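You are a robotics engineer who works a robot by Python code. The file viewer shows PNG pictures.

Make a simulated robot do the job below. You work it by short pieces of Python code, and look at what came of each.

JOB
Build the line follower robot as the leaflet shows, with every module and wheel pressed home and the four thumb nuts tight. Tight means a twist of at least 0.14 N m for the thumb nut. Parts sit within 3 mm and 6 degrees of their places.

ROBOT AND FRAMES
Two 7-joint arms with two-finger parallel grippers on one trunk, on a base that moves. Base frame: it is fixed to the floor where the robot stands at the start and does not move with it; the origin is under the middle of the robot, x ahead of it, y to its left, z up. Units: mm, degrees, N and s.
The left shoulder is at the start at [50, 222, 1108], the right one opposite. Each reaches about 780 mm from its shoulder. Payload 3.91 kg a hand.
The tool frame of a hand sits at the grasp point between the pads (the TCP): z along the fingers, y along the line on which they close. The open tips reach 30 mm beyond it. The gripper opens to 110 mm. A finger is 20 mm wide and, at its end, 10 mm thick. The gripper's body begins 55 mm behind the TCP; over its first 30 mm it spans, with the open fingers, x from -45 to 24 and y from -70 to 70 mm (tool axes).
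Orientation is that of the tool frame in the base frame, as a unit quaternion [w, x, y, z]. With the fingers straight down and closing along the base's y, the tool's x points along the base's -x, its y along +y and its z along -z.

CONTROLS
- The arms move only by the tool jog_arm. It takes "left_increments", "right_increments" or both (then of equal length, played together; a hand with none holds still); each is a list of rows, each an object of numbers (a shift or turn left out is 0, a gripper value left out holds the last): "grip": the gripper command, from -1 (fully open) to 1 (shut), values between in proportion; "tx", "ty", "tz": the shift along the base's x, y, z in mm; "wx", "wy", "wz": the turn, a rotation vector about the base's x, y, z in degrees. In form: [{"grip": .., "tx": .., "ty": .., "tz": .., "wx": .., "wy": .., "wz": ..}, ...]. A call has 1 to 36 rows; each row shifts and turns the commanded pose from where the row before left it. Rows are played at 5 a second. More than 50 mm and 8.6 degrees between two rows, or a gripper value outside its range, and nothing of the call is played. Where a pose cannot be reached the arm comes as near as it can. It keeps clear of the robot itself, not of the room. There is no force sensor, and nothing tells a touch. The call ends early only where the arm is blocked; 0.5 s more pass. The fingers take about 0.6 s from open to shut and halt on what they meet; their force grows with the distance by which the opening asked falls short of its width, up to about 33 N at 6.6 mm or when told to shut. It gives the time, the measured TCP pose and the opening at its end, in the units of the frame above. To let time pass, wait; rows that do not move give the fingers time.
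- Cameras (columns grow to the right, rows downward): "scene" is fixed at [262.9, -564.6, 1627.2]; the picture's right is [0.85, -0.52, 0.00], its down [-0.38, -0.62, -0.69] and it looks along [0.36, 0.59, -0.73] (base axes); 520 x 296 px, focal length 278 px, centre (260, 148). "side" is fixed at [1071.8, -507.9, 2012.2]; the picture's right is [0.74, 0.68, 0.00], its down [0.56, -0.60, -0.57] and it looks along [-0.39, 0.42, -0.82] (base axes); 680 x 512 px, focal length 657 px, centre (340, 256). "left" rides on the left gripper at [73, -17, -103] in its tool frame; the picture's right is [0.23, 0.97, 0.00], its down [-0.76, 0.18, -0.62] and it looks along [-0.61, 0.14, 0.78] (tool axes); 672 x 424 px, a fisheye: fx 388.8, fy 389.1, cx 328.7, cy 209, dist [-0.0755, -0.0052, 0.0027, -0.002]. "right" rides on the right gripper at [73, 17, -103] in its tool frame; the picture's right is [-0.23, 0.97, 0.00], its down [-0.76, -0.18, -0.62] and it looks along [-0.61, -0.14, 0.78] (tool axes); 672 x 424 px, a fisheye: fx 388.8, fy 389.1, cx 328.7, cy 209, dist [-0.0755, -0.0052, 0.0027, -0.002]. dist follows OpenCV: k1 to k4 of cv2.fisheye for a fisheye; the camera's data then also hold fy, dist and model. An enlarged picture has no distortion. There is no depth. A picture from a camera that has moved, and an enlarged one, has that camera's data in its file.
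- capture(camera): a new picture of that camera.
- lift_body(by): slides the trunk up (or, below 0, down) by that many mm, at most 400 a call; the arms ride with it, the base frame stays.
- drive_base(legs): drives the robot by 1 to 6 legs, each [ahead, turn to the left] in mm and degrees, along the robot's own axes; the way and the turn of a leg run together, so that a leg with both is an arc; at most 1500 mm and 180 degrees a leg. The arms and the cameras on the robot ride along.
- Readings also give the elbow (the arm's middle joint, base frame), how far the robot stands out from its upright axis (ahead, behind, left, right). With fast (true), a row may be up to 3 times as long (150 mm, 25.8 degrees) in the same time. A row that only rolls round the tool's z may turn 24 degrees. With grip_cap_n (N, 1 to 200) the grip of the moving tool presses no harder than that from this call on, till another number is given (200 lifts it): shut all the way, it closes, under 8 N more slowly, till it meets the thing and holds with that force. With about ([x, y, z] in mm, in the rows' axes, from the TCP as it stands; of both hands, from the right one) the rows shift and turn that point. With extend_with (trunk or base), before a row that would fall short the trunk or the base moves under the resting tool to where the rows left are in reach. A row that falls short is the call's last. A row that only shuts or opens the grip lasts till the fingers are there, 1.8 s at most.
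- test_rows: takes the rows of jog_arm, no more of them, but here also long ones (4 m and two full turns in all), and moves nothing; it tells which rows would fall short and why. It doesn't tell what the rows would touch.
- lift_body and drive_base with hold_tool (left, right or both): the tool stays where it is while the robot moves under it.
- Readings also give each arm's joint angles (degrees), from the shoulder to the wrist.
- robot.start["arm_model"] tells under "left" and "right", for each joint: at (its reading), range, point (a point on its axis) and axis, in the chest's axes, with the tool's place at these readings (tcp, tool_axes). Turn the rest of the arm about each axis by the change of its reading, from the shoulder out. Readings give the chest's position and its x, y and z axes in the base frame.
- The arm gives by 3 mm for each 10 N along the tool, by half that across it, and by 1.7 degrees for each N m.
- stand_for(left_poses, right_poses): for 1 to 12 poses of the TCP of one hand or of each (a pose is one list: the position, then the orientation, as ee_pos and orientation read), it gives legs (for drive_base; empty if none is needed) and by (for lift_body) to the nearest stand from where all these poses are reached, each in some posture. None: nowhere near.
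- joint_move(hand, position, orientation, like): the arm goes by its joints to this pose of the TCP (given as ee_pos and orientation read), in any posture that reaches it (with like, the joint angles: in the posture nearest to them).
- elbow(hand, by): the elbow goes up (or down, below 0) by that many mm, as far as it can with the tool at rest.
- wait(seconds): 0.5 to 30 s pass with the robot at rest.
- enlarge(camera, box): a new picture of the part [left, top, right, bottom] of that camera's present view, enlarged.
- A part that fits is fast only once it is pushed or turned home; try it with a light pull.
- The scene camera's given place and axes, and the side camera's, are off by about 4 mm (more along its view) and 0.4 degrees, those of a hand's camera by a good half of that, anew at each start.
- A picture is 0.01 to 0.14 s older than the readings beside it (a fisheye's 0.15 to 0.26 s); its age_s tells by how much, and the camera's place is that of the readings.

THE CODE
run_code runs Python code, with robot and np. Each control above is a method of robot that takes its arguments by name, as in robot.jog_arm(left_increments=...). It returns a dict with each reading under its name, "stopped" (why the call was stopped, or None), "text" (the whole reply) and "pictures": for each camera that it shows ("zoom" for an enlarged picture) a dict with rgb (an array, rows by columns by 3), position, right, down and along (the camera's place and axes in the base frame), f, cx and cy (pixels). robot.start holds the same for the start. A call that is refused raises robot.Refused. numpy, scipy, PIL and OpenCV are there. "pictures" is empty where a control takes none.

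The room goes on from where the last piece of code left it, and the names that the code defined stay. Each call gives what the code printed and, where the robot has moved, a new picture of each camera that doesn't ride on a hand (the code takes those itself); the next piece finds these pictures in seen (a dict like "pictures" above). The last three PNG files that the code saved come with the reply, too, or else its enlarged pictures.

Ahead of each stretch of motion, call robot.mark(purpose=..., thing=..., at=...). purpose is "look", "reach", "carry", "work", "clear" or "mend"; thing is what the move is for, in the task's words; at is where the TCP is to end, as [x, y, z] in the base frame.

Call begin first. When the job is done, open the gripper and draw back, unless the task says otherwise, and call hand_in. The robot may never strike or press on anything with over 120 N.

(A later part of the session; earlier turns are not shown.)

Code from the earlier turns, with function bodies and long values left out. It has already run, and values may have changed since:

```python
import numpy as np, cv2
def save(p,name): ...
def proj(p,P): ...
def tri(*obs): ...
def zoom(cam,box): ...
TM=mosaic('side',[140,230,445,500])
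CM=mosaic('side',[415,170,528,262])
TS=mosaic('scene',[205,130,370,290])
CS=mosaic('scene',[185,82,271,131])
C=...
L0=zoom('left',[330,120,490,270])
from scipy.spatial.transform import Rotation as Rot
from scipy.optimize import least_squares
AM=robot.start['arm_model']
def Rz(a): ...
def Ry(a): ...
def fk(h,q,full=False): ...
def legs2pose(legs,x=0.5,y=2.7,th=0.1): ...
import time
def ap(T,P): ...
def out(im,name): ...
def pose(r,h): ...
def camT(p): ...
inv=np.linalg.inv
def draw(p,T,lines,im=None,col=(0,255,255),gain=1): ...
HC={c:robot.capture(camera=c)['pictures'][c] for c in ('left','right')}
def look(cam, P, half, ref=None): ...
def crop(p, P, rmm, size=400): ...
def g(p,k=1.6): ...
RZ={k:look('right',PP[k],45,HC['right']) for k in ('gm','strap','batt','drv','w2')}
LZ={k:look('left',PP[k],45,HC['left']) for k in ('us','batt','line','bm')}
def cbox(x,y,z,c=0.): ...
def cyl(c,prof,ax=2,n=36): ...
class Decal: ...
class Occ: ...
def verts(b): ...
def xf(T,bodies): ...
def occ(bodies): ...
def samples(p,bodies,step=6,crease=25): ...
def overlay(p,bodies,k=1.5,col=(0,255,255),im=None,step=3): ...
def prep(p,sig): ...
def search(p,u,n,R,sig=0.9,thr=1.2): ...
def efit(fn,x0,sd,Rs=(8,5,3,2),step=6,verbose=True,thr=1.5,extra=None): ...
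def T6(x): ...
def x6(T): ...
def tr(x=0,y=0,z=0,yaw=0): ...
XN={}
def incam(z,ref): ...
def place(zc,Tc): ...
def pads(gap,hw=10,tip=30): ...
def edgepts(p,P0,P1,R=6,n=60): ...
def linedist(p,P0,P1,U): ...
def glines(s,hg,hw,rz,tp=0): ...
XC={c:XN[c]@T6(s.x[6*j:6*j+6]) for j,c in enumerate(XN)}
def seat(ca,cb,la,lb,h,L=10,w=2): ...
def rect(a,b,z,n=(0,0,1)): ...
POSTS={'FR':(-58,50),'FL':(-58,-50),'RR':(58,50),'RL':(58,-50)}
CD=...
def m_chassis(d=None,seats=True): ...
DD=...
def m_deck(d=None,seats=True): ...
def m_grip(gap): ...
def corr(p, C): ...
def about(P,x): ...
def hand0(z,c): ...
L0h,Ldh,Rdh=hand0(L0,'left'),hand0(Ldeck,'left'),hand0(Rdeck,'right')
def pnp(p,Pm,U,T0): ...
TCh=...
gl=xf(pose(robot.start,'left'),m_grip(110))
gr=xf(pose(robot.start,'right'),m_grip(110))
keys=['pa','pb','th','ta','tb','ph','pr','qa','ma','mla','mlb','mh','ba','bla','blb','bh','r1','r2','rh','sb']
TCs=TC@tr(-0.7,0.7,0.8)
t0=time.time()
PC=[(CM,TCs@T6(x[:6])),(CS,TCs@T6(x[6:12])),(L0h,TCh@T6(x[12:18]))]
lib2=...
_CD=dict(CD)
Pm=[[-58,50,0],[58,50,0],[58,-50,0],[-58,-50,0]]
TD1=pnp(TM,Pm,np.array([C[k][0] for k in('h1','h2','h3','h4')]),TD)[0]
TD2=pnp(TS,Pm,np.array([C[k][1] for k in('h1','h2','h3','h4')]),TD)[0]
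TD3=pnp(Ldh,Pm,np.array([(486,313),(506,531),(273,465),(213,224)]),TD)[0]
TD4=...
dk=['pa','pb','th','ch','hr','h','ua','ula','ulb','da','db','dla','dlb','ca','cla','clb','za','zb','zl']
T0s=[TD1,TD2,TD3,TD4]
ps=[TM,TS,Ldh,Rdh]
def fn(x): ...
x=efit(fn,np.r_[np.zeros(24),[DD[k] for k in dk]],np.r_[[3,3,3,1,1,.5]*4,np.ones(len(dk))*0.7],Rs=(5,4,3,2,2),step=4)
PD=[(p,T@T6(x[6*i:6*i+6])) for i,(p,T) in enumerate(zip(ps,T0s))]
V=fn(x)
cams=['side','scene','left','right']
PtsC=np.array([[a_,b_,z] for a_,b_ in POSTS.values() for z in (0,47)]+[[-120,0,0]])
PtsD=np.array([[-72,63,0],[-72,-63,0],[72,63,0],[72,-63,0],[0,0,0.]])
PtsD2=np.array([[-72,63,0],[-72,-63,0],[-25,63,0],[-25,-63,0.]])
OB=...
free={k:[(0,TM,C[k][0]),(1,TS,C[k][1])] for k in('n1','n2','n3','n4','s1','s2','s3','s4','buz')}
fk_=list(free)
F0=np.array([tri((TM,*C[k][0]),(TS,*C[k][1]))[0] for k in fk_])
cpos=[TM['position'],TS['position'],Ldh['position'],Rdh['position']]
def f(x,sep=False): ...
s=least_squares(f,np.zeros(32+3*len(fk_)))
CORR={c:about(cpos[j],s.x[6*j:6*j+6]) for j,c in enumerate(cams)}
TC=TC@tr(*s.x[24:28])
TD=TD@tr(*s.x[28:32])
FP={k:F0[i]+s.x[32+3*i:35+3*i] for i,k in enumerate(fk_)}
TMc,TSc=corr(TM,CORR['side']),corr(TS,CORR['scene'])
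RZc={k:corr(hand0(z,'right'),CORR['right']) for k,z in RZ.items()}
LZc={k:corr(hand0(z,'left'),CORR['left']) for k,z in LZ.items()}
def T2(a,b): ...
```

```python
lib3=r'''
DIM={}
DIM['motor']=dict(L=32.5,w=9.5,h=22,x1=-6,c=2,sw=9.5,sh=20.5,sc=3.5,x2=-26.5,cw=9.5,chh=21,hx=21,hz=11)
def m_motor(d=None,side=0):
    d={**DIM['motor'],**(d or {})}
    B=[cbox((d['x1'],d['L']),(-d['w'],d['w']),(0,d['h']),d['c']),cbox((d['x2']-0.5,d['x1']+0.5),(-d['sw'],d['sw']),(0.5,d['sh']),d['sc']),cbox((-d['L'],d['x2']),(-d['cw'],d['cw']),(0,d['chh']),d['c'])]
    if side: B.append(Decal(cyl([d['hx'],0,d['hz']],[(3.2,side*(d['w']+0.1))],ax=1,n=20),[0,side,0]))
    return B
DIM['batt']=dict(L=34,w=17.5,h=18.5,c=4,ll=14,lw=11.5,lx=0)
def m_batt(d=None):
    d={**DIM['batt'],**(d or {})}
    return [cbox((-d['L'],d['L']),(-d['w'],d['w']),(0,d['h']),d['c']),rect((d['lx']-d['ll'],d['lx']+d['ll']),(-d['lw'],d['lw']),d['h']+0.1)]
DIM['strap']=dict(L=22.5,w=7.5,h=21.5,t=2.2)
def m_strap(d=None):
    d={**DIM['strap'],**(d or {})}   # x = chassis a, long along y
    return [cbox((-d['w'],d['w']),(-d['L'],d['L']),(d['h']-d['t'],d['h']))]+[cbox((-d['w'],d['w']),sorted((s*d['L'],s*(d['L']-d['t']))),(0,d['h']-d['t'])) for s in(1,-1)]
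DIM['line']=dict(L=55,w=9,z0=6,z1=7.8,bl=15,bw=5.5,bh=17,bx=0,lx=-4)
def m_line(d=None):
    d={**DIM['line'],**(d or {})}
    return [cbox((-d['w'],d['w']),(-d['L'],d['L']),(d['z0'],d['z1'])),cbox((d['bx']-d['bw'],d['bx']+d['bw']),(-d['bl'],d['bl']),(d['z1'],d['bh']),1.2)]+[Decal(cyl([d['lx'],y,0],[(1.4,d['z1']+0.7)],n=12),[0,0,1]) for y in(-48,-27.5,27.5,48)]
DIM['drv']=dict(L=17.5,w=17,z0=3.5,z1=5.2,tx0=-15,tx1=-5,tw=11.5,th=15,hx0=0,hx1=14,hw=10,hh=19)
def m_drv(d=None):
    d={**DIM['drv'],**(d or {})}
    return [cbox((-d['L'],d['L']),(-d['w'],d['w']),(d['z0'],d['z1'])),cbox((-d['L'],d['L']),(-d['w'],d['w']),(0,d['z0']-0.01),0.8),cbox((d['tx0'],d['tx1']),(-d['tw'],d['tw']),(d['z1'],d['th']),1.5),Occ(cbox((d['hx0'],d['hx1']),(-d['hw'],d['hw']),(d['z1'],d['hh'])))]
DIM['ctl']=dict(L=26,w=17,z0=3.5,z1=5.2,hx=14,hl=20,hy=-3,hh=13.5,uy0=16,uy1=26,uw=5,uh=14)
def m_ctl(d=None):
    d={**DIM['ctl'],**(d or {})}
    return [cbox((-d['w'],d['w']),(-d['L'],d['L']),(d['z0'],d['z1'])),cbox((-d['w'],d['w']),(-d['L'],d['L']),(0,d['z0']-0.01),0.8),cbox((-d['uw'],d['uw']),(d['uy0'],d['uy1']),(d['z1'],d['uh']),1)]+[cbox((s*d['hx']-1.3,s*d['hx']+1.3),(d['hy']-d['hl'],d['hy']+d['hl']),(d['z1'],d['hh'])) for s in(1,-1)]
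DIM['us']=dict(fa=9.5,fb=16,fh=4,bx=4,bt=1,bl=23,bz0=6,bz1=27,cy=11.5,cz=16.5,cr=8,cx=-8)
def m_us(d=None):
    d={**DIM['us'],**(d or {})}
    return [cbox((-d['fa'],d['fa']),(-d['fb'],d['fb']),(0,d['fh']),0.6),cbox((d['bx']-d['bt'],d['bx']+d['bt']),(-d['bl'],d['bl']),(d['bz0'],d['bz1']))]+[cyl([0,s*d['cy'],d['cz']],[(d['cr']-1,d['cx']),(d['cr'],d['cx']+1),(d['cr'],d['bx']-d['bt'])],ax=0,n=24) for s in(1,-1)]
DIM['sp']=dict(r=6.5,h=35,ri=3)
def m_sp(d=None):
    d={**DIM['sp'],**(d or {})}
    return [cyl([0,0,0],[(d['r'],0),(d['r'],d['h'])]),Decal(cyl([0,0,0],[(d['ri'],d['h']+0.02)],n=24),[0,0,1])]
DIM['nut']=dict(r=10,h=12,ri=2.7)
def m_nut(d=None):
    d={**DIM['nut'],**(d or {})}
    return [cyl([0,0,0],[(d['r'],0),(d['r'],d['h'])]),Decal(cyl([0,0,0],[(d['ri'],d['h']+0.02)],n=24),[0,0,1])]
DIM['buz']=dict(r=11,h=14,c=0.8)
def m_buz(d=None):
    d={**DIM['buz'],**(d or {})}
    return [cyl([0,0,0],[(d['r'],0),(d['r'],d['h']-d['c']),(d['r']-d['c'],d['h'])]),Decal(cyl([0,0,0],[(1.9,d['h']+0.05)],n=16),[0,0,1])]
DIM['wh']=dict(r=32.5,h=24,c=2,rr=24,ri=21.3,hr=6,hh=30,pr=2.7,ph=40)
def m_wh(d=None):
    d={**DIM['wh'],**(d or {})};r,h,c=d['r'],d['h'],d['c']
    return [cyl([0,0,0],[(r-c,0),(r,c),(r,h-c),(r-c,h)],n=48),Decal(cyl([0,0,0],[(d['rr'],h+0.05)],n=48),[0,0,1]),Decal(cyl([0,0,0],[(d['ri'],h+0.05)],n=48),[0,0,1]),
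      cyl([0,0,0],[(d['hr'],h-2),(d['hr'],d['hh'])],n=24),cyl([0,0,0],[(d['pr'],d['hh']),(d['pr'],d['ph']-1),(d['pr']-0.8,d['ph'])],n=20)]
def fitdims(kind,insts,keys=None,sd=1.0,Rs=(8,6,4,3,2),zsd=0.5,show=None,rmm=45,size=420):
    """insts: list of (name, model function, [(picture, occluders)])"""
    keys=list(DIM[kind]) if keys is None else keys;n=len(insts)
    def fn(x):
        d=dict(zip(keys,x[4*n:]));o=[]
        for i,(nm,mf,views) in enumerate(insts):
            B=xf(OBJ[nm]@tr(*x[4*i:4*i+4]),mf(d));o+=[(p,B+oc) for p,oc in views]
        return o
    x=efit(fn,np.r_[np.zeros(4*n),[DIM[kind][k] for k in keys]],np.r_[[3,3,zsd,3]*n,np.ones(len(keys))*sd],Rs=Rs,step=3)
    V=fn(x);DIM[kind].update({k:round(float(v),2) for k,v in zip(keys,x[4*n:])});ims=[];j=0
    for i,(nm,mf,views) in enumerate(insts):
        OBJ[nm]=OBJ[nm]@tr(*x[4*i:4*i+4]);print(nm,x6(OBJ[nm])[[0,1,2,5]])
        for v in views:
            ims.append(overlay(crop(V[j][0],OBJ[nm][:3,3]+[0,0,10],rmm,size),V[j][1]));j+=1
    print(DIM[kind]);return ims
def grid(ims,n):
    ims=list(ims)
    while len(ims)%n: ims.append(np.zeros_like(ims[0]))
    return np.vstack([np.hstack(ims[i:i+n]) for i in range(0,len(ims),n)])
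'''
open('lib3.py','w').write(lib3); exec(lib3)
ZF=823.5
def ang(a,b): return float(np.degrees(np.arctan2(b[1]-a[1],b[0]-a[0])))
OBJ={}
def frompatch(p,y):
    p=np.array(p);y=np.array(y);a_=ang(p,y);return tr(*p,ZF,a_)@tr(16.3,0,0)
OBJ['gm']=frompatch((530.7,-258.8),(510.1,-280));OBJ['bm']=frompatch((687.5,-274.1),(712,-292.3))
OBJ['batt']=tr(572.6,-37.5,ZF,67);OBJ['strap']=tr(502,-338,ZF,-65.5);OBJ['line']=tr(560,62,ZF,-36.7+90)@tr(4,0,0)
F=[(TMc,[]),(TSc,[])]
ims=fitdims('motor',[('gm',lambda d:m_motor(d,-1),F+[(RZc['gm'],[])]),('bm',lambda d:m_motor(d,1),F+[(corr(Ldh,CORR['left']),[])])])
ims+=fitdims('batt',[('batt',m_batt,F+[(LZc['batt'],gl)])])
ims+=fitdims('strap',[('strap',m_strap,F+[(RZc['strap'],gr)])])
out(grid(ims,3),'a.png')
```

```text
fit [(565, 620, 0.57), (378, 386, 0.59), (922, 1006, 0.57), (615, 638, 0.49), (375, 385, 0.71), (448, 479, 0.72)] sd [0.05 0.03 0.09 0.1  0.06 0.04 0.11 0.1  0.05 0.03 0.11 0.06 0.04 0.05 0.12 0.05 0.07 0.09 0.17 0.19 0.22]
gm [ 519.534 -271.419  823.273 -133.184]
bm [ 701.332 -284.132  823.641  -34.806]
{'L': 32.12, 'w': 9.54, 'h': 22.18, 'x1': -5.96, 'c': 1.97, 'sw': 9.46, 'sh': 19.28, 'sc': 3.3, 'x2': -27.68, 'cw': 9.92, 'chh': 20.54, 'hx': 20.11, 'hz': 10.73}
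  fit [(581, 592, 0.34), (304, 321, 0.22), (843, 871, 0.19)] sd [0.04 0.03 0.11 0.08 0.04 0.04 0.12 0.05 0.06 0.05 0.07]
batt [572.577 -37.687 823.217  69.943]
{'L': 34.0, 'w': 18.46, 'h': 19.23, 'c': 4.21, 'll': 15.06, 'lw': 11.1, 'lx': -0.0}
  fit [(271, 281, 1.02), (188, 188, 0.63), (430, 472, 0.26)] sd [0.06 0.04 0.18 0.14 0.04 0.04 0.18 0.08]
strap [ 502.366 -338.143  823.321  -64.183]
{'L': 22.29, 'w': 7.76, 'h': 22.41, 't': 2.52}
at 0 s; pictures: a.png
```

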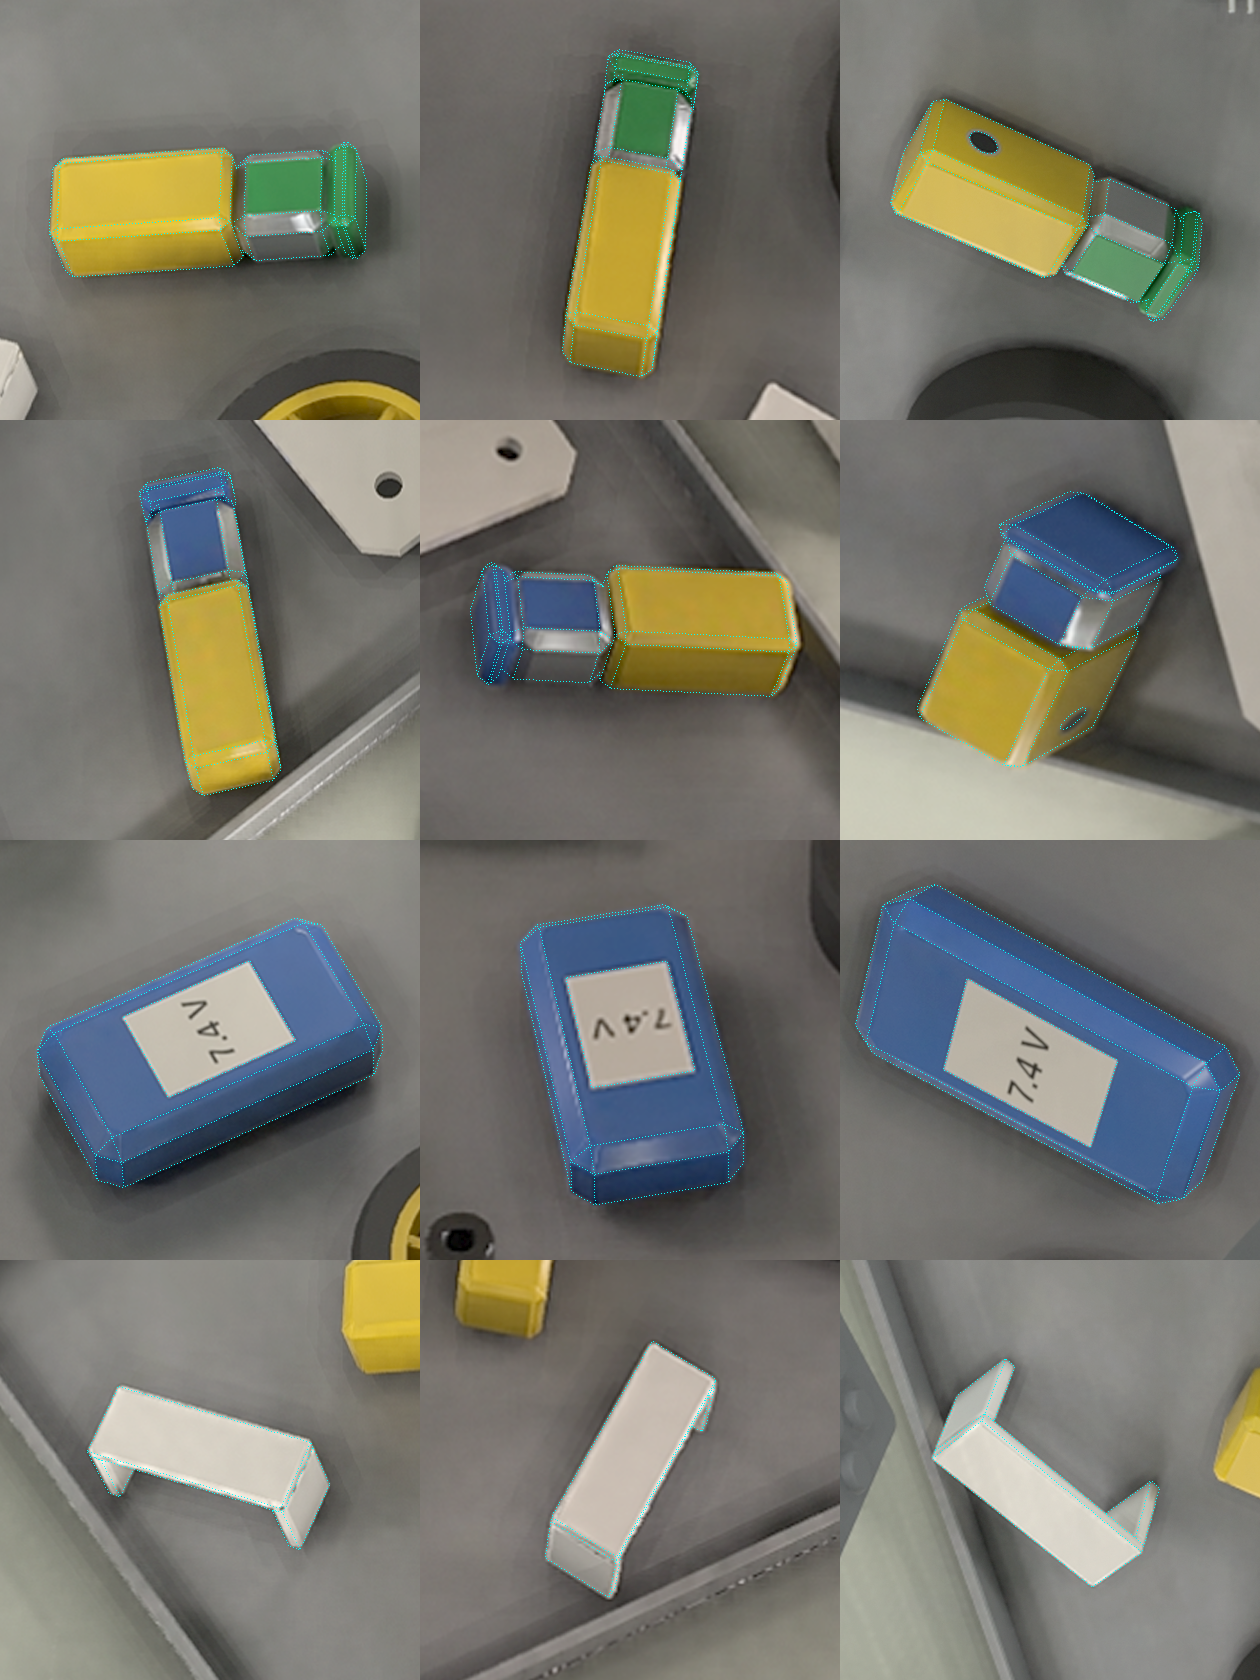

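```python
OBJ['drv']=tr(463,-205.5,ZF,-14.5);OBJ['ctl']=tr(725.6,-87.8,ZF,88.5-0)
OBJ['us']=tr(489.5,-7.5,ZF,-14.5)
OBJ['w1']=tr(657.2,-36.6,ZF);OBJ['w2']=tr(593.2,-297.6,ZF)
for k,v in FP.items(): OBJ[k]=tr(v[0],v[1],ZF)
ims=fitdims('line',[('line',m_line,F+[(LZc['line'],gl)])],rmm=60)
ims+=fitdims('drv',[('drv',m_drv,F+[(RZc['drv'],[])])],rmm=32)
ims+=fitdims('us',[('us',m_us,F+[(LZc['us'],[])])],rmm=32,sd=1.5)
ims+=fitdims('ctl',[('ctl',m_ctl,F)],rmm=36)
ims+=fitdims('buz',[('buz',m_buz,F)],rmm=20)[:1]
out(grid(ims,3),'a.png')
ims=fitdims('wh',[('w1',m_wh,F),('w2',m_wh,F+[(RZc['w2'],[])])],size=330)[2:]
ims+=fitdims('sp',[(k,m_sp,F) for k in('s1','s2','s3','s4')],rmm=30,size=330,Rs=(4,3,2))[:2]
ims+=fitdims('nut',[(k,m_nut,F+([(corr(Rdh,CORR['right']),[])] if k=='n4' else [])) for k in('n1','n2','n3','n4')],rmm=20,size=330,Rs=(4,3,2))[-3:]
out(grid(ims,4),'b.png')
```

```text
fit [(526, 533, 0.19), (310, 312, 0.23), (820, 834, 0.25)] sd [0.02 0.05 0.38 0.04 0.08 0.02 0.41 0.39 0.06 0.03 0.39 0.04 0.15]
line [562.271  64.992 823.998  53.376]
{'L': 54.94, 'w': 9.06, 'z0': 7.22, 'z1': 7.43, 'bl': 14.97, 'bw': 5.97, 'bh': 18.15, 'bx': -0.02, 'lx': -3.89}
  fit [(421, 453, 0.72), (302, 328, 1.06), (587, 677, 0.52)] sd [0.06 0.03 0.21 0.15 0.06 0.04 0.22 0.22 0.08 0.1  0.06 0.23 1.   1.   1.   1.  ]
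drv [ 461.778 -206.242  824.242  -14.213]
{'L': 17.48, 'w': 16.94, 'z0': 4.24, 'z1': 6.29, 'tx0': -15.36, 'tx1': -5.63, 'tw': 11.15, 'th': 16.22, 'hx0': 0.0, 'hx1': 14.0, 'hw': 10.0, 'hh': 19.0}
  fit [(332, 351, 0.22), (256, 266, 0.69), (630, 714, 0.16)] sd [0.08 0.05 0.29 0.11 0.13 0.13 0.24 0.09 0.03 0.1  0.35 0.3  0.05 0.31 0.05 0.1 ]
us [488.667  -7.609 823.645 -16.357]
{'fa': 8.86, 'fb': 15.99, 'fh': 3.35, 'bx': 4.64, 'bt': 1.57, 'bl': 21.91, 'bz0': 7.02, 'bz1': 26.76, 'cy': 12.98, 'cz': 17.81, 'cr': 8.02, 'cx': -7.91}
  fit [(753, 763, 0.36), (391, 398, 0.45)] sd [0.1  0.09 0.28 0.14 0.09 0.11 0.28 0.3  0.05 0.18 0.2  0.34 0.2  0.23 0.13 0.41]
ctl [725.518 -87.813 824.16   87.158]
{'L': 25.96, 'w': 17.59, 'z0': 5.53, 'z1': 6.01, 'hx': 15.01, 'hl': 19.64, 'hy': -2.88, 'hh': 12.68, 'uy0': 14.25, 'uy1': 25.97, 'uw': 5.28, 'uh': 12.44}
  fit [(174, 174, 0.23), (88, 89, 0.38)] sd [0.12 0.17 0.37 2.83 0.08 0.36 0.13]
buz [663.754  28.649 823.853   0.186]
{'r': 10.93, 'h': 13.58, 'c': 0.91}
  fit [(807, 825, 0.28), (412, 436, 0.22), (876, 907, 0.3), (558, 563, 0.6), (1086, 1136, 0.49)] sd [0.05 0.07 0.17 1.55 0.03 0.02 0.12 0.93 0.03 0.12 0.04 0.03 0.03 0.06 0.17 0.07 0.19]
w1 [657.213 -36.656 824.221  -0.021]
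w2 [ 592.998 -297.635  824.034   -0.801]
{'r': 32.44, 'h': 23.05, 'c': 2.15, 'rr': 23.92, 'ri': 20.88, 'hr': 6.01, 'hh': 30.56, 'pr': 2.71, 'ph': 40.6}
  fit [(109, 109, 0.21), (68, 68, 0.27), (108, 109, 0.19), (68, 70, 0.43), (116, 118, 0.23), (77, 77, 0.61), (117, 119, 0.21), (76, 76, 0.79)] sd [0.14 0.14 0.3  2.97 0.14 0.13 0.31 2.96 0.12 0.09 0.3  2.97 0.12 0.09 0.33 2.95 0.04 0.22 0.08]
s1 [509.53  -76.899 823.197  -0.201]
s2 [ 503.176 -121.724  823.201    0.125]
s3 [ 650.719 -349.228  823.932   -0.007]
s4 [ 697.353 -355.513  823.945    0.231]
{'r': 6.9, 'h': 34.35, 'ri': 2.94}
  fit [(104, 112, 0.56), (51, 57, 0.35), (106, 114, 0.5), (50, 56, 0.32), (107, 114, 0.56), (68, 69, 0.39), (105, 118, 0.63), (68, 72, 0.48), (153, 166, 0.94)] sd [0.16 0.23 0.36 2.94 0.15 0.22 0.37 2.96 0.16 0.17 0.33 2.95 0.1  0.08 0.23 2.86 0.05 0.22 0.07]
n1 [675.134  80.686 823.615  -0.009]
n2 [726.026  79.576 823.725   0.127]
n3 [ 537.787 -110.188  823.357    0.181]
n4 [ 558.344 -172.278  823.364   -0.293]
{'r': 10.23, 'h': 11.86, 'ri': 2.71}
at 0 s; pictures: a.png, b.png
```

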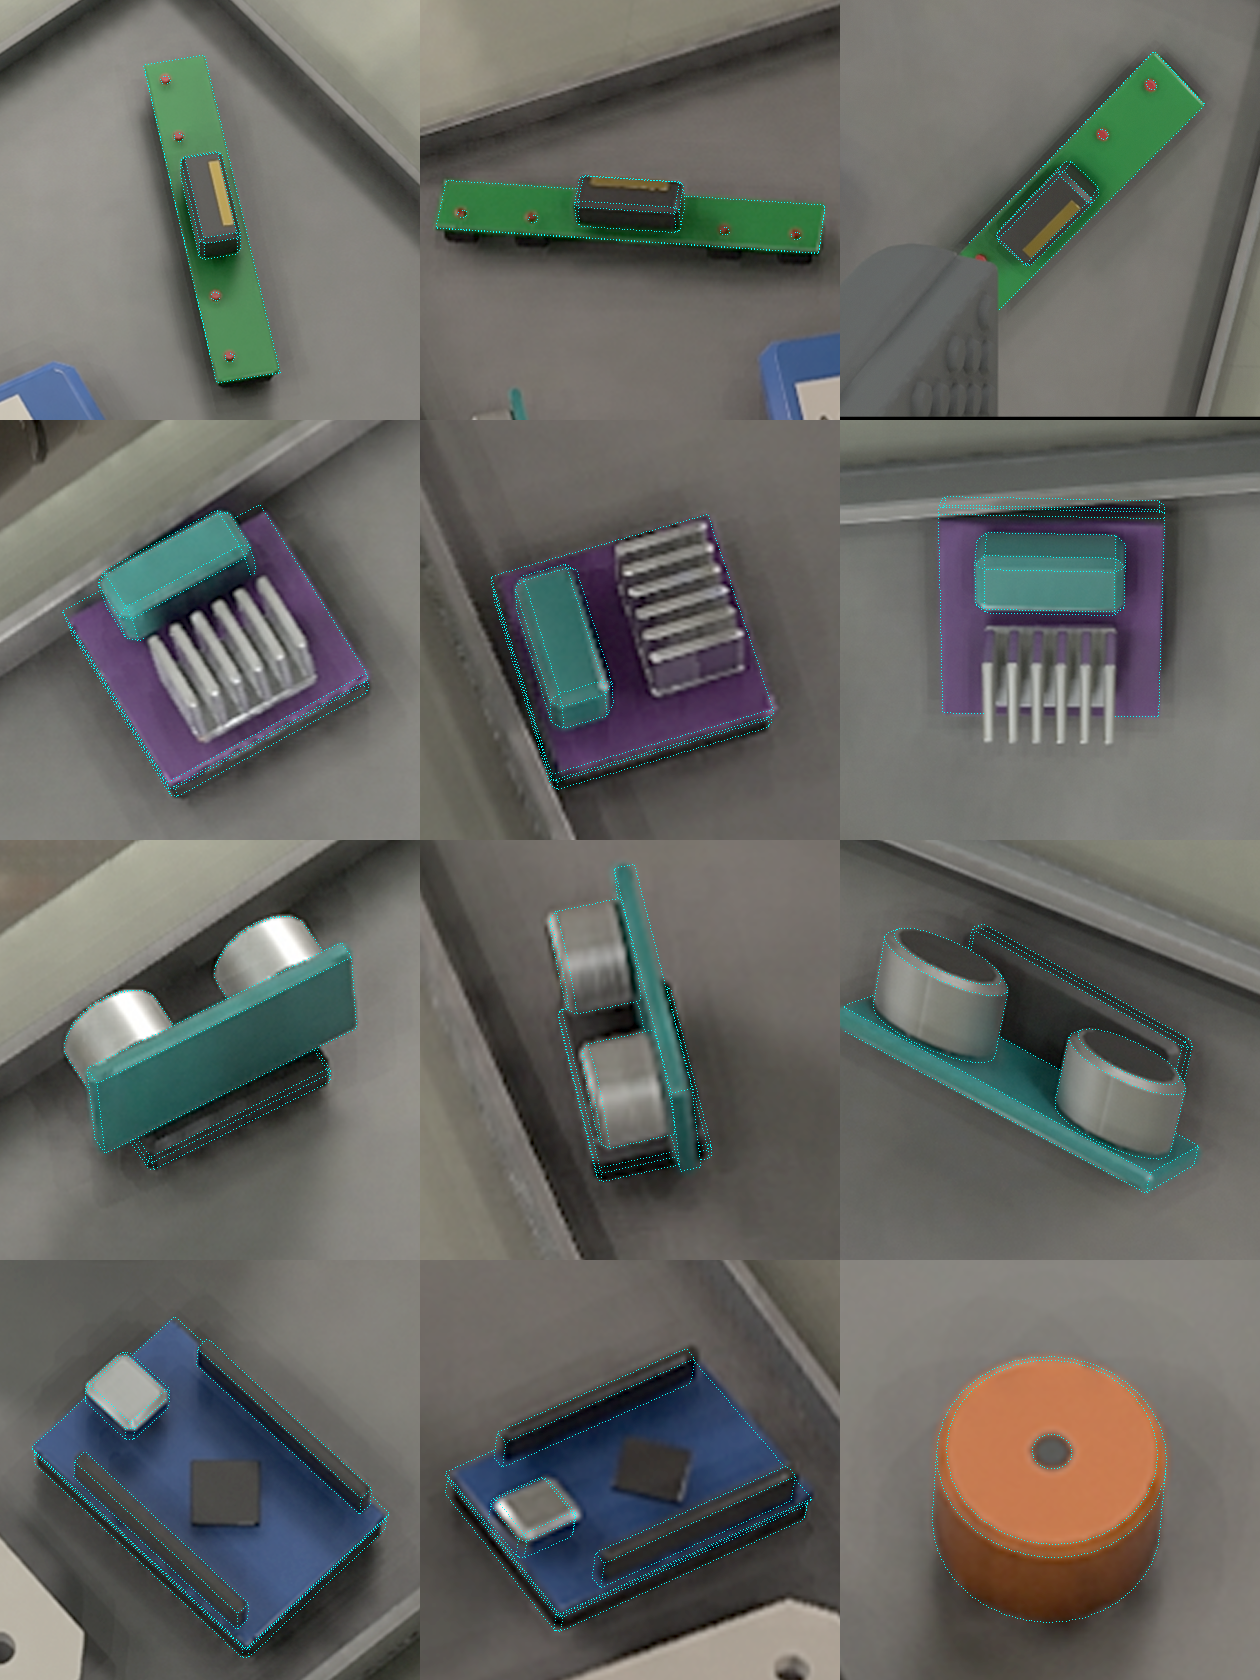

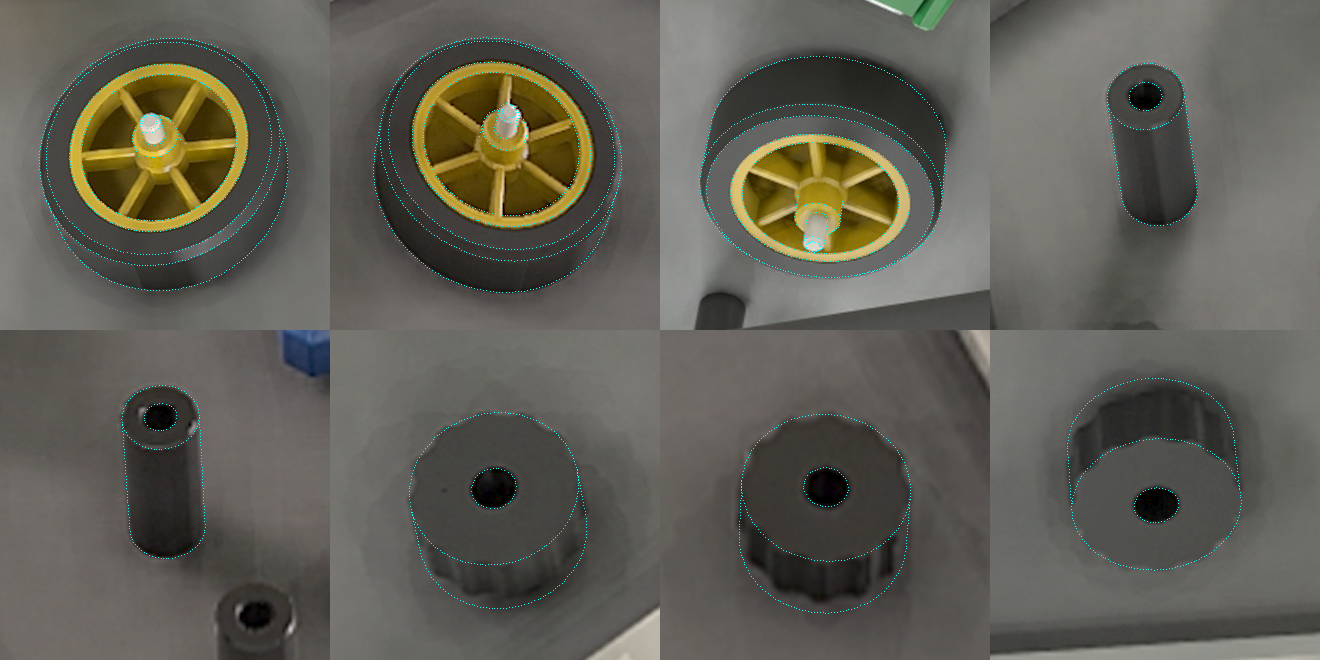

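```python
lib4=r'''
R0=np.diag([-1.,1,-1])
def hp(P,psi,lean=0):
    """tool pose: fingers down, camera looking along psi; lean>0 tips the fingers forward (wrist back)"""
    T=np.eye(4);T[:3,:3]=Rz(psi)@Ry(-lean)@R0;T[:3,3]=P;return T
def ik(h,T,chest,q0,pull=0.02,it=120):
    Tl=inv(chest)@T;q=np.array(q0,float);lo,hi=np.array(AM[h]['range']).T
    for k in range(it):
        P,R,pts,axs=fk(h,q,True);e=np.r_[Tl[:3,3]-P,200*Rot.from_matrix(Tl[:3,:3]@R.T).as_rotvec()]
        if np.linalg.norm(e)<0.05: break
        J=np.array([np.r_[np.cross(a,P-p),200*a] for p,a in zip(pts,axs)]).T;w=np.ones(7)
        for _ in range(3):
            Jw=J*w;dq=np.degrees(w*(Jw.T@np.linalg.solve(Jw@Jw.T+100*np.eye(6),e)));dq*=min(1,12/abs(dq).max())
            bad=((q+dq>hi-1)&(dq>0))|((q+dq<lo+1)&(dq<0))
            if not (bad&(w>0)).any(): break
            w[bad]=0
        q=np.clip(q+dq,lo+1,hi-1)
    return q,float(np.linalg.norm(e))
def ikpath(h,Ts,chest,q0,n=6):
    q=q0;o=[]
    for A,B in zip(Ts[:-1],Ts[1:]):
        w=Rot.from_matrix(B[:3,:3]@A[:3,:3].T).as_rotvec()
        for t in np.linspace(0,1,n+1)[1:]:
            T=np.eye(4);T[:3,:3]=Rot.from_rotvec(w*t).as_matrix()@A[:3,:3];T[:3,3]=A[:3,3]*(1-t)+B[:3,3]*t;q,e=ik(h,T,chest,q)
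        o.append((q,e))
    return o
'''
open('lib4.py','w').write(lib4); exec(lib4)
np.set_printoptions(precision=1)
CH=tr(244.8,278.8,1108.6,-7.5);B_=CH@inv(tr(0.8,-0.5,1108.6))
def cp(a,b,z): return ap(TC,[a,b,z])
def op(k,z): return ap(OBJ[k],[0,0,z])
seq=[('gm',hp(op('gm',35),-133)),('gseat',hp(cp(8,-50,35),-20)),('bm',hp(op('bm',35),-35)),('bseat',hp(cp(8,50,35),-20)),('bseat+',hp(cp(8,50,95),-20)),('batt',hp(op('batt',35),70)),('seat',hp(cp(0,0,35),-20)),('batt',hp(op('batt',35),-110)),
('strap',hp(op('strap',40),-64)),('s4',hp(op('s4',55),-40,15)),('RR',hp(cp(58,50,105),30,15)),('deck',hp(ap(TD,[0,0,30]),-8)),('ctl',hp(op('ctl',35),87)),('cseat',hp(cp(39,0,75),-20)),('us',hp(op('us',40),74)),('useat',hp(cp(-57,0,80),70))]
for (k,T),(q,e) in zip(seq,ikpath('right',[B_@pose(robot.start,'right')]+[T for k,T in seq],CH,robot.start['right_joint angles'])): print(k,q,round(e,1))
seq=[('park',hp([540,620,1080],-55)),('line',hp(op('line',40),-36)),('line',hp(op('line',40),53)),('lseat',hp(cp(-108,0,35),-20)),('n1',hp(op('n1',35),-45)),('n2',hp(op('n2',35),-45)),('RR',hp(cp(58,50,80),0))]
for (k,T),(q,e) in zip(seq,ikpath('left',[B_@pose(robot.start,'left')]+[T for k,T in seq],CH,robot.start['left_joint angles'])): print(k,q,round(e,1))
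def f(x): return legs2pose([[45,x[0]],[x[1],0],[60,-x[0]-7.5]],0.8,-0.5,0)[:2]-(np.array([244.8,278.8])-70*np.array([0.9914,-0.1305]))
s=least_squares(f,[60,200]);print(s.x,s.fun);LEG=s.x
```

```text
gm [ 79.3  91.6 -90.9  97.6 -91.3  78.5 -48.3] 0.0
gseat [ 83.9  -2.5 -91.   77.7 -95.8  88.  -87.1] 0.0
bm [  82.6   52.8  -89.5   46.6  -89.6   83.  -158.8] 0.0
bseat [ 87.  -21.6 -96.4  49.2 -88.8  82.2 -95.4] 15.7
bseat+ [ 94.6 -21.6 -93.6  49.1 -83.6  86.6 -95.5] 14.0
batt [ 119.7   48.6 -143.5  132.  -109.8   61.  -164.1] 69.1
seat [ 104.8  -18.9 -120.2   64.1  -59.9   66.7  -94.8] 0.0
batt [ 124.8   55.1 -145.7  120.4  -85.2   58.5  -23. ] 0.0
strap [ 135.5   93.9 -142.8   84.7  -92.1   82.5 -131.2] 0.0
s4 [ 106.1   55.8 -136.5   50.6  -66.4   57.4 -158.8] 0.0
RR [ 105.9  -19.3 -111.9   53.5  -69.2   65.4 -148.2] 0.0
deck [ 115.4   57.6 -138.    85.6  -73.3   65.7 -160.8] 0.0
ctl [ 111.6   41.  -144.7  110.5 -132.6   46.  -160.8] 150.4
cseat [  95.6  -14.8 -100.2   55.1  -78.9   83.7  -98.7] 0.0
us [ 115.2   58.1 -135.9  143.  -109.2   71.6 -167.6] 49.2
useat [ 104.6  -15.3 -105.2   75.5  -71.1   75.7 -171. ] 0.0
park [ 169.    85.2 -131.2  134.7  -61.8  114.  -162.3] 68.6
line [ 103.2  -21.6 -114.4   73.6  -68.3   66.4 -120.5] 0.0
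line [ 104.   -22.  -115.2   73.6  -67.    65.7  -31.9] 0.0
lseat [ 119.    41.9 -132.3  133.   -88.4   59.9 -109.8] 0.0
n1 [  94.5  -19.  -113.2   51.4  -70.7   73.8 -150.7] 0.0
n2 [  82.4  -21.8  -90.    32.6  -96.3   84.7 -162.9] 4.9
RR [  86.9   39.1  -85.4   92.   -92.3   92.7 -119.7] 0.0
[ 68.8 253.4] [ 0. -0.]
at 0 s; pictures: none, as the robot has not moved
```

```python
CH=tr(197,267,1108.6,15);B_=CH@inv(tr(0.8,-0.5,1108.6))
seq=[('gm+',hp(op('gm',100),-133)),('gm',hp(op('gm',35),-133)),('gseat',hp(cp(8,-50,35),-20)),('bm',hp(op('bm',35),-35)),('bm',hp(op('bm',35),-125)),('bm',hp(op('bm',35),-215)),('m',hp([600,0,950],-110)),('bseat',hp(cp(8,50,35),-20)),('bseat+',hp(cp(8,50,95),-20)),('batt',hp(op('batt',35),-110)),('seat',hp(cp(0,0,35),-20)),('line',hp(op('line',40),-36)),('line',hp(op('line',40),-127)),('lseat',hp(cp(-108,0,35),-200)),
('strap',hp(op('strap',40),-64)),('s4',hp(op('s4',55),-60,12)),('RR',hp(cp(58,50,105),-20)),('deck',hp(ap(TD,[0,0,30]),-8)),('ctl',hp(op('ctl',35),-3)),('cseat',hp(cp(39,0,75),-110)),('us',hp(op('us',40),-106)),('us+',hp(op('us',110),-106)),('drv',hp(op('drv',35),-14)),('useat',hp(cp(-57,0,80),-110))]
for (k,T),(q,e) in zip(seq,ikpath('right',[B_@pose(robot.start,'right')]+[T for k,T in seq],CH,robot.start['right_joint angles'])): print(k,q,round(e,1))
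seq=[('park',hp([520,640,1050],-10)),('lseat',hp(cp(-108,0,35),70)),('lseat',hp(cp(-108,0,35),-20)),('RR',hp(cp(58,50,80),0)),('bw',hp(cp(28,80,30),70)),('gw',hp(cp(28,-80,30),70))]
for (k,T),(q,e) in zip(seq,ikpath('left',[B_@pose(robot.start,'left')]+[T for k,T in seq],CH,robot.start['left_joint angles'])): print(k,q,round(e,1))
def f(x): return legs2pose([[45,x[0]],[x[1],0],[60,15-x[0]]],0.8,-0.5,0)[:2]-(np.array([197,267])-40*np.array([0.966,0.259]))
s=least_squares(f,[60,200]);print(s.x,s.fun);LEG=s.x
```

```text
gm+ [ 94.7 122.  -91.  101.8 -91.8  93.4 -52.3] 0.0
gm [  95.2  121.5 -103.4  100.6  -94.4   81.7  -52.3] 0.0
gseat [  92.3   23.9 -101.2   89.9  -87.9   79.7  -79.4] 0.0
bm [  93.6   83.5 -108.2   57.2  -81.6   78.  -157.3] 0.0
bm [  94.2   83.5 -109.    57.1  -81.4   77.9  -67.3] 0.0
bm [  94.9   83.5 -109.8   57.1  -81.3   77.8   22.6] 0.0
m [106.1  88.1 -99.7 125.  -85.9  95.  -18. ] 0.0
bseat [ 89.8   3.3 -99.4  60.  -85.5  81.8 -88.6] 0.0
bseat+ [ 95.5   3.7 -96.4  60.6 -82.3  87.5 -88.6] 0.0
batt [  96.5   97.5 -109.4  127.5  -98.6   80.3  -24.2] 0.0
seat [  92.2   13.8 -101.7   78.   -85.6   79.5  -81.4] 0.0
line [  98.5   79.1 -112.3  134.1  -98.6   78.9  -73.5] 0.0
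line [  97.2   79.2 -110.9  134.1  -98.7   79.2   17.4] 0.0
lseat [ 91.4   8.6 -99.7  92.3 -89.   80.4 118.5] 0.0
strap [  97.   121.4 -102.4   86.7  -93.3   83.4 -135.2] 0.0
s4 [  97.8   86.9 -109.2   53.9  -91.2   72.2 -136.7] 0.0
RR [ 96.1   1.9 -97.4  47.6 -80.6  88.8 -99.8] 0.0
deck [  96.7   94.7 -106.1   92.8  -91.    80.6 -158.7] 0.0
ctl [  94.9   76.6 -107.2   86.7  -88.1   77.6 -152.3] 0.0
cseat [  96.5   14.3 -101.5   71.2  -80.7   82.7    0.7] 0.0
us [ 111.8  107.2 -124.3  142.1 -101.5   87.7  -22. ] 15.6
us+ [ 147.3  112.2 -133.3  142.1  -88.3  112.9  -20.2] 20.4
drv [ 118.   139.3 -109.4  121.7 -108.1  100.6 -166.7] 0.0
useat [ 113.     6.7 -119.7   87.3  -63.6   66.6   13.9] 0.0
park [ 109.2   59.8  -88.8  105.7  -75.6  104.4 -157.2] 0.0
lseat [  92.8   20.7 -101.4  102.   -89.6   79.3  -44. ] 0.0
lseat [  92.6   20.8 -101.2  102.   -89.7   79.4 -134. ] 0.0
RR [  92.6   -7.7  -97.1   36.4  -82.5   87.6 -151.2] 0.0
bw [  89.4    2.4 -101.    50.   -83.3   81.2  -77.9] 0.0
gw [  89.9  -11.2 -101.1   57.   -84.    80.7  -57.3] 0.0
[ 68.  210.5] [0. 0.]
at 0 s; pictures: none, as the robot has not moved
```

```python
def f(x): return legs2pose([[45,x[0]],[x[1],0],[60,15-x[0]]],0.8,0.5,0)[:2]-(np.array([195,277])-35*np.array([0.966,0.259]))
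LEG=least_squares(f,[60,200]).x
robot.mark(purpose='reach',thing='green motor',at=[519.5,-271.4,858])
r=robot.drive_base(legs=[[45,float(LEG[0])],[float(LEG[1]),0],[60,float(15-LEG[0])]])
print(r['text']); LAST=r
```

```text
time_s: 7.1
left_ee_pos: [552.4, 565.5, 1175.6]
left_orientation: [0.0, -0.123, 0.992, 0.0]
left_finger_gap: 110.0
left_joint angles: [121.2, 36.4, -86.9, 81.1, -66.9, 114.4, -129.4]
left_elbow: [334.4, 707.2, 1240.7]
right_ee_pos: [500.7, 190.8, 1136.7]
right_orientation: [0.0, -0.121, 0.993, 0.001]
right_finger_gap: 110.3
right_joint angles: [109.7, 42.8, -65.1, 117.0, -56.8, 115.2, -94.9]
right_elbow: [523.5, -64.7, 1193.6]
trunk travel left (down, up): [-350.0, 132.0]
robot x, y, heading: [171.4, 269.2, 13.7]
stands out: [492.0, 293.0, 447.0, 479.0]
chest position: [168.3, 270.4, 1108.2]
chest axes: [[0.9704, 0.2413, 0.0], [-0.2413, 0.9704, -0.0002], [-0.0001, 0.0002, 1.0]]
at 7 s; pictures: scene, side
```

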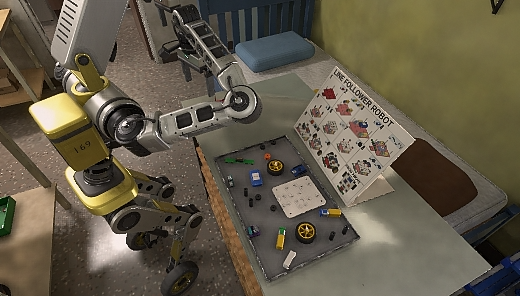

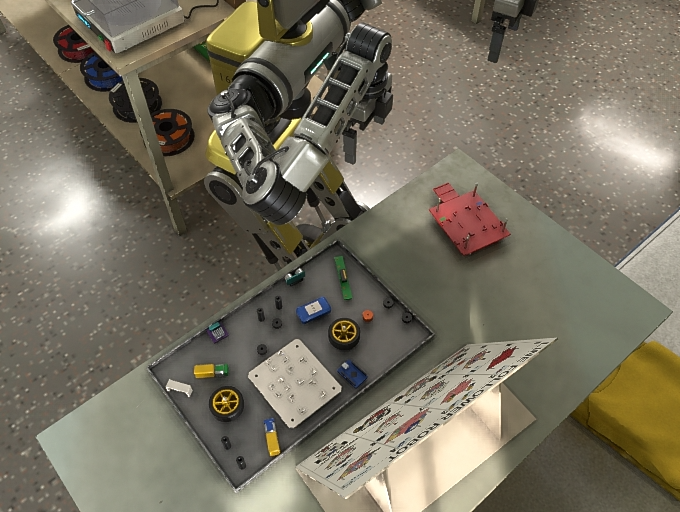

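```python
np.set_printoptions(precision=2)
XG={}
for c in ('left','right'):
    p=robot.capture(camera=c)['pictures'][c]
    XG[c]=inv(pose(robot.start,c))@camT(HC[c])
    print(c,x6(inv(XG[c])@inv(pose(LAST,c))@camT(p)))
    if c=='right': pr=p
    else: pl=p
a=zoom('right',[170,0,620,140]);save(a,'a.png')
zl=look('left',TC[:3,3],75,pl);zr=look('right',TC[:3,3],75,pr)
out(np.hstack([g(zl),g(zr)]),'b.png')
```

```text
left [ 0.63  1.86 -1.2   0.06 -0.13  0.04]
right [-0.32 -0.27  2.39  0.14 -0.11 -0.08]
at 7 s; pictures: a.png, b.png
```

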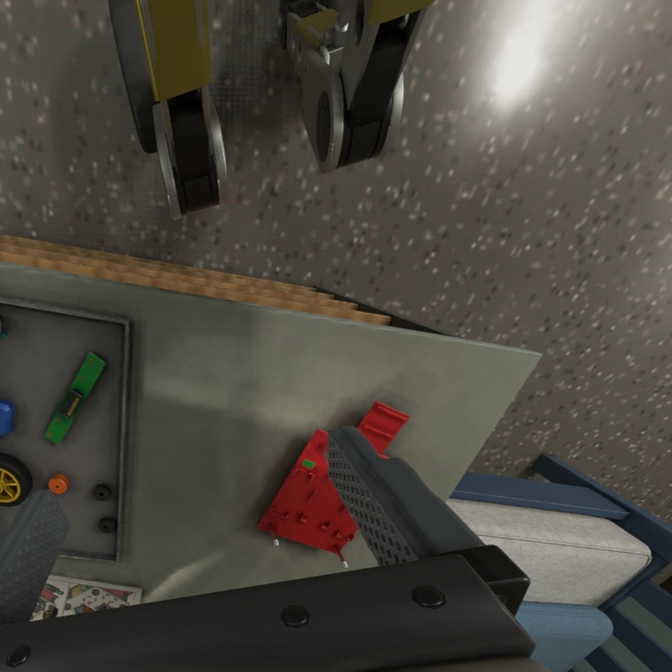

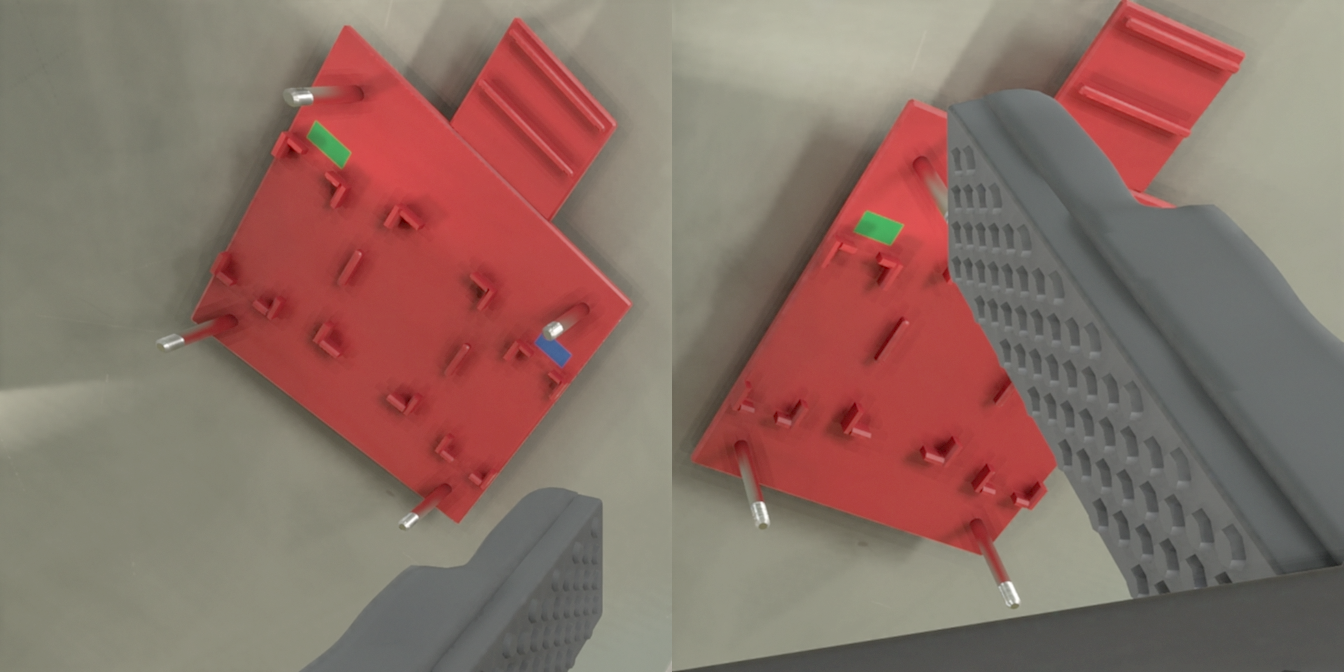

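```python
def fitpose(p,model,T0,occl=[],sd=(3,3,3,.5,.5,1),Rs=(12,8,5,3,2),step=5,verbose=True):
    x=efit(lambda x:[(p,xf(T0@T6(x),model)+occl)],np.zeros(6),sd,Rs=Rs,step=step,verbose=verbose);return T0@T6(x)
MC=m_chassis()
res={}
for nm,c,z,ref,r_ in [('L0','left',L0,HC['left'],robot.start),('L1','left',zl,pl,LAST),('R1','right',zr,pr,LAST)]:
    Tt=pose(r_,c);q=place(incam(z,ref),Tt@XC[c])
    T=fitpose(q,MC,TC,xf(Tt,m_grip(110)),Rs=(20,12,8,5,3,2),sd=(4,4,4,1,1,1))
    Tcc=inv(Tt@XC[c])@T
    print(nm,'by reading',x6(T),'by given',x6(camT(ref)@inv(XN[c])@XC[c]@Tcc))
    res[nm]=(q,T)
out(np.hstack([overlay(q,xf(T,MC)) for q,T in (res['L1'],res['R1'])]),'a.png')
for r_ in (robot.start,LAST):
  for c in('left','right'):
    Ch=np.eye(4);Ch[:3,:3]=np.array(r_['chest axes']).T;Ch[:3,3]=r_['chest position'];P,R=fk(c,r_[c+'_joint angles']);print(c,ap(Ch,P),r_[c+'_ee_pos'],(camT(HC[c] if r_ is robot.start else (pl if c=='left' else pr))@inv(XN[c]))[:3,3])
```

```text
fit [(1152, 1287, 0.56)] sd [0.17 0.23 0.36 0.11 0.1  0.05]
L0 by reading [674.   364.04 840.22  -0.2    0.43 -20.33] by given [672.97 362.78 837.92  -0.2    0.43 -20.33]
  fit [(1260, 1361, 0.5)] sd [0.16 0.08 0.33 0.12 0.13 0.04]
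L1 by reading [672.74 364.5  839.37  -0.17   0.16 -20.25] by given [671.91 362.83 839.39  -0.27   0.16 -20.37]
  fit [(866, 1020, 0.69)] sd [0.12 0.19 0.32 0.14 0.13 0.07]
R1 by reading [676.57 366.97 835.78   0.48  -0.11 -20.22] by given [676.22 365.   834.62   0.32   0.   -20.23]
left [ 444.69  193.58 1175.42] [443.8, 194.0, 1176.2] [ 442.77  192.75 1173.9 ]
right [ 303.71 -158.06 1137.59] [302.7, -156.8, 1135.3] [ 301.89 -157.29 1137.22]
left [ 551.79  566.48 1175.45] [552.4, 565.5, 1175.6] [ 552.08  564.61 1175.33]
right [ 500.02  190.54 1136.54] [500.7, 190.8, 1136.7] [ 501.07  189.58 1136.4 ]
at 7 s; pictures: a.png
```

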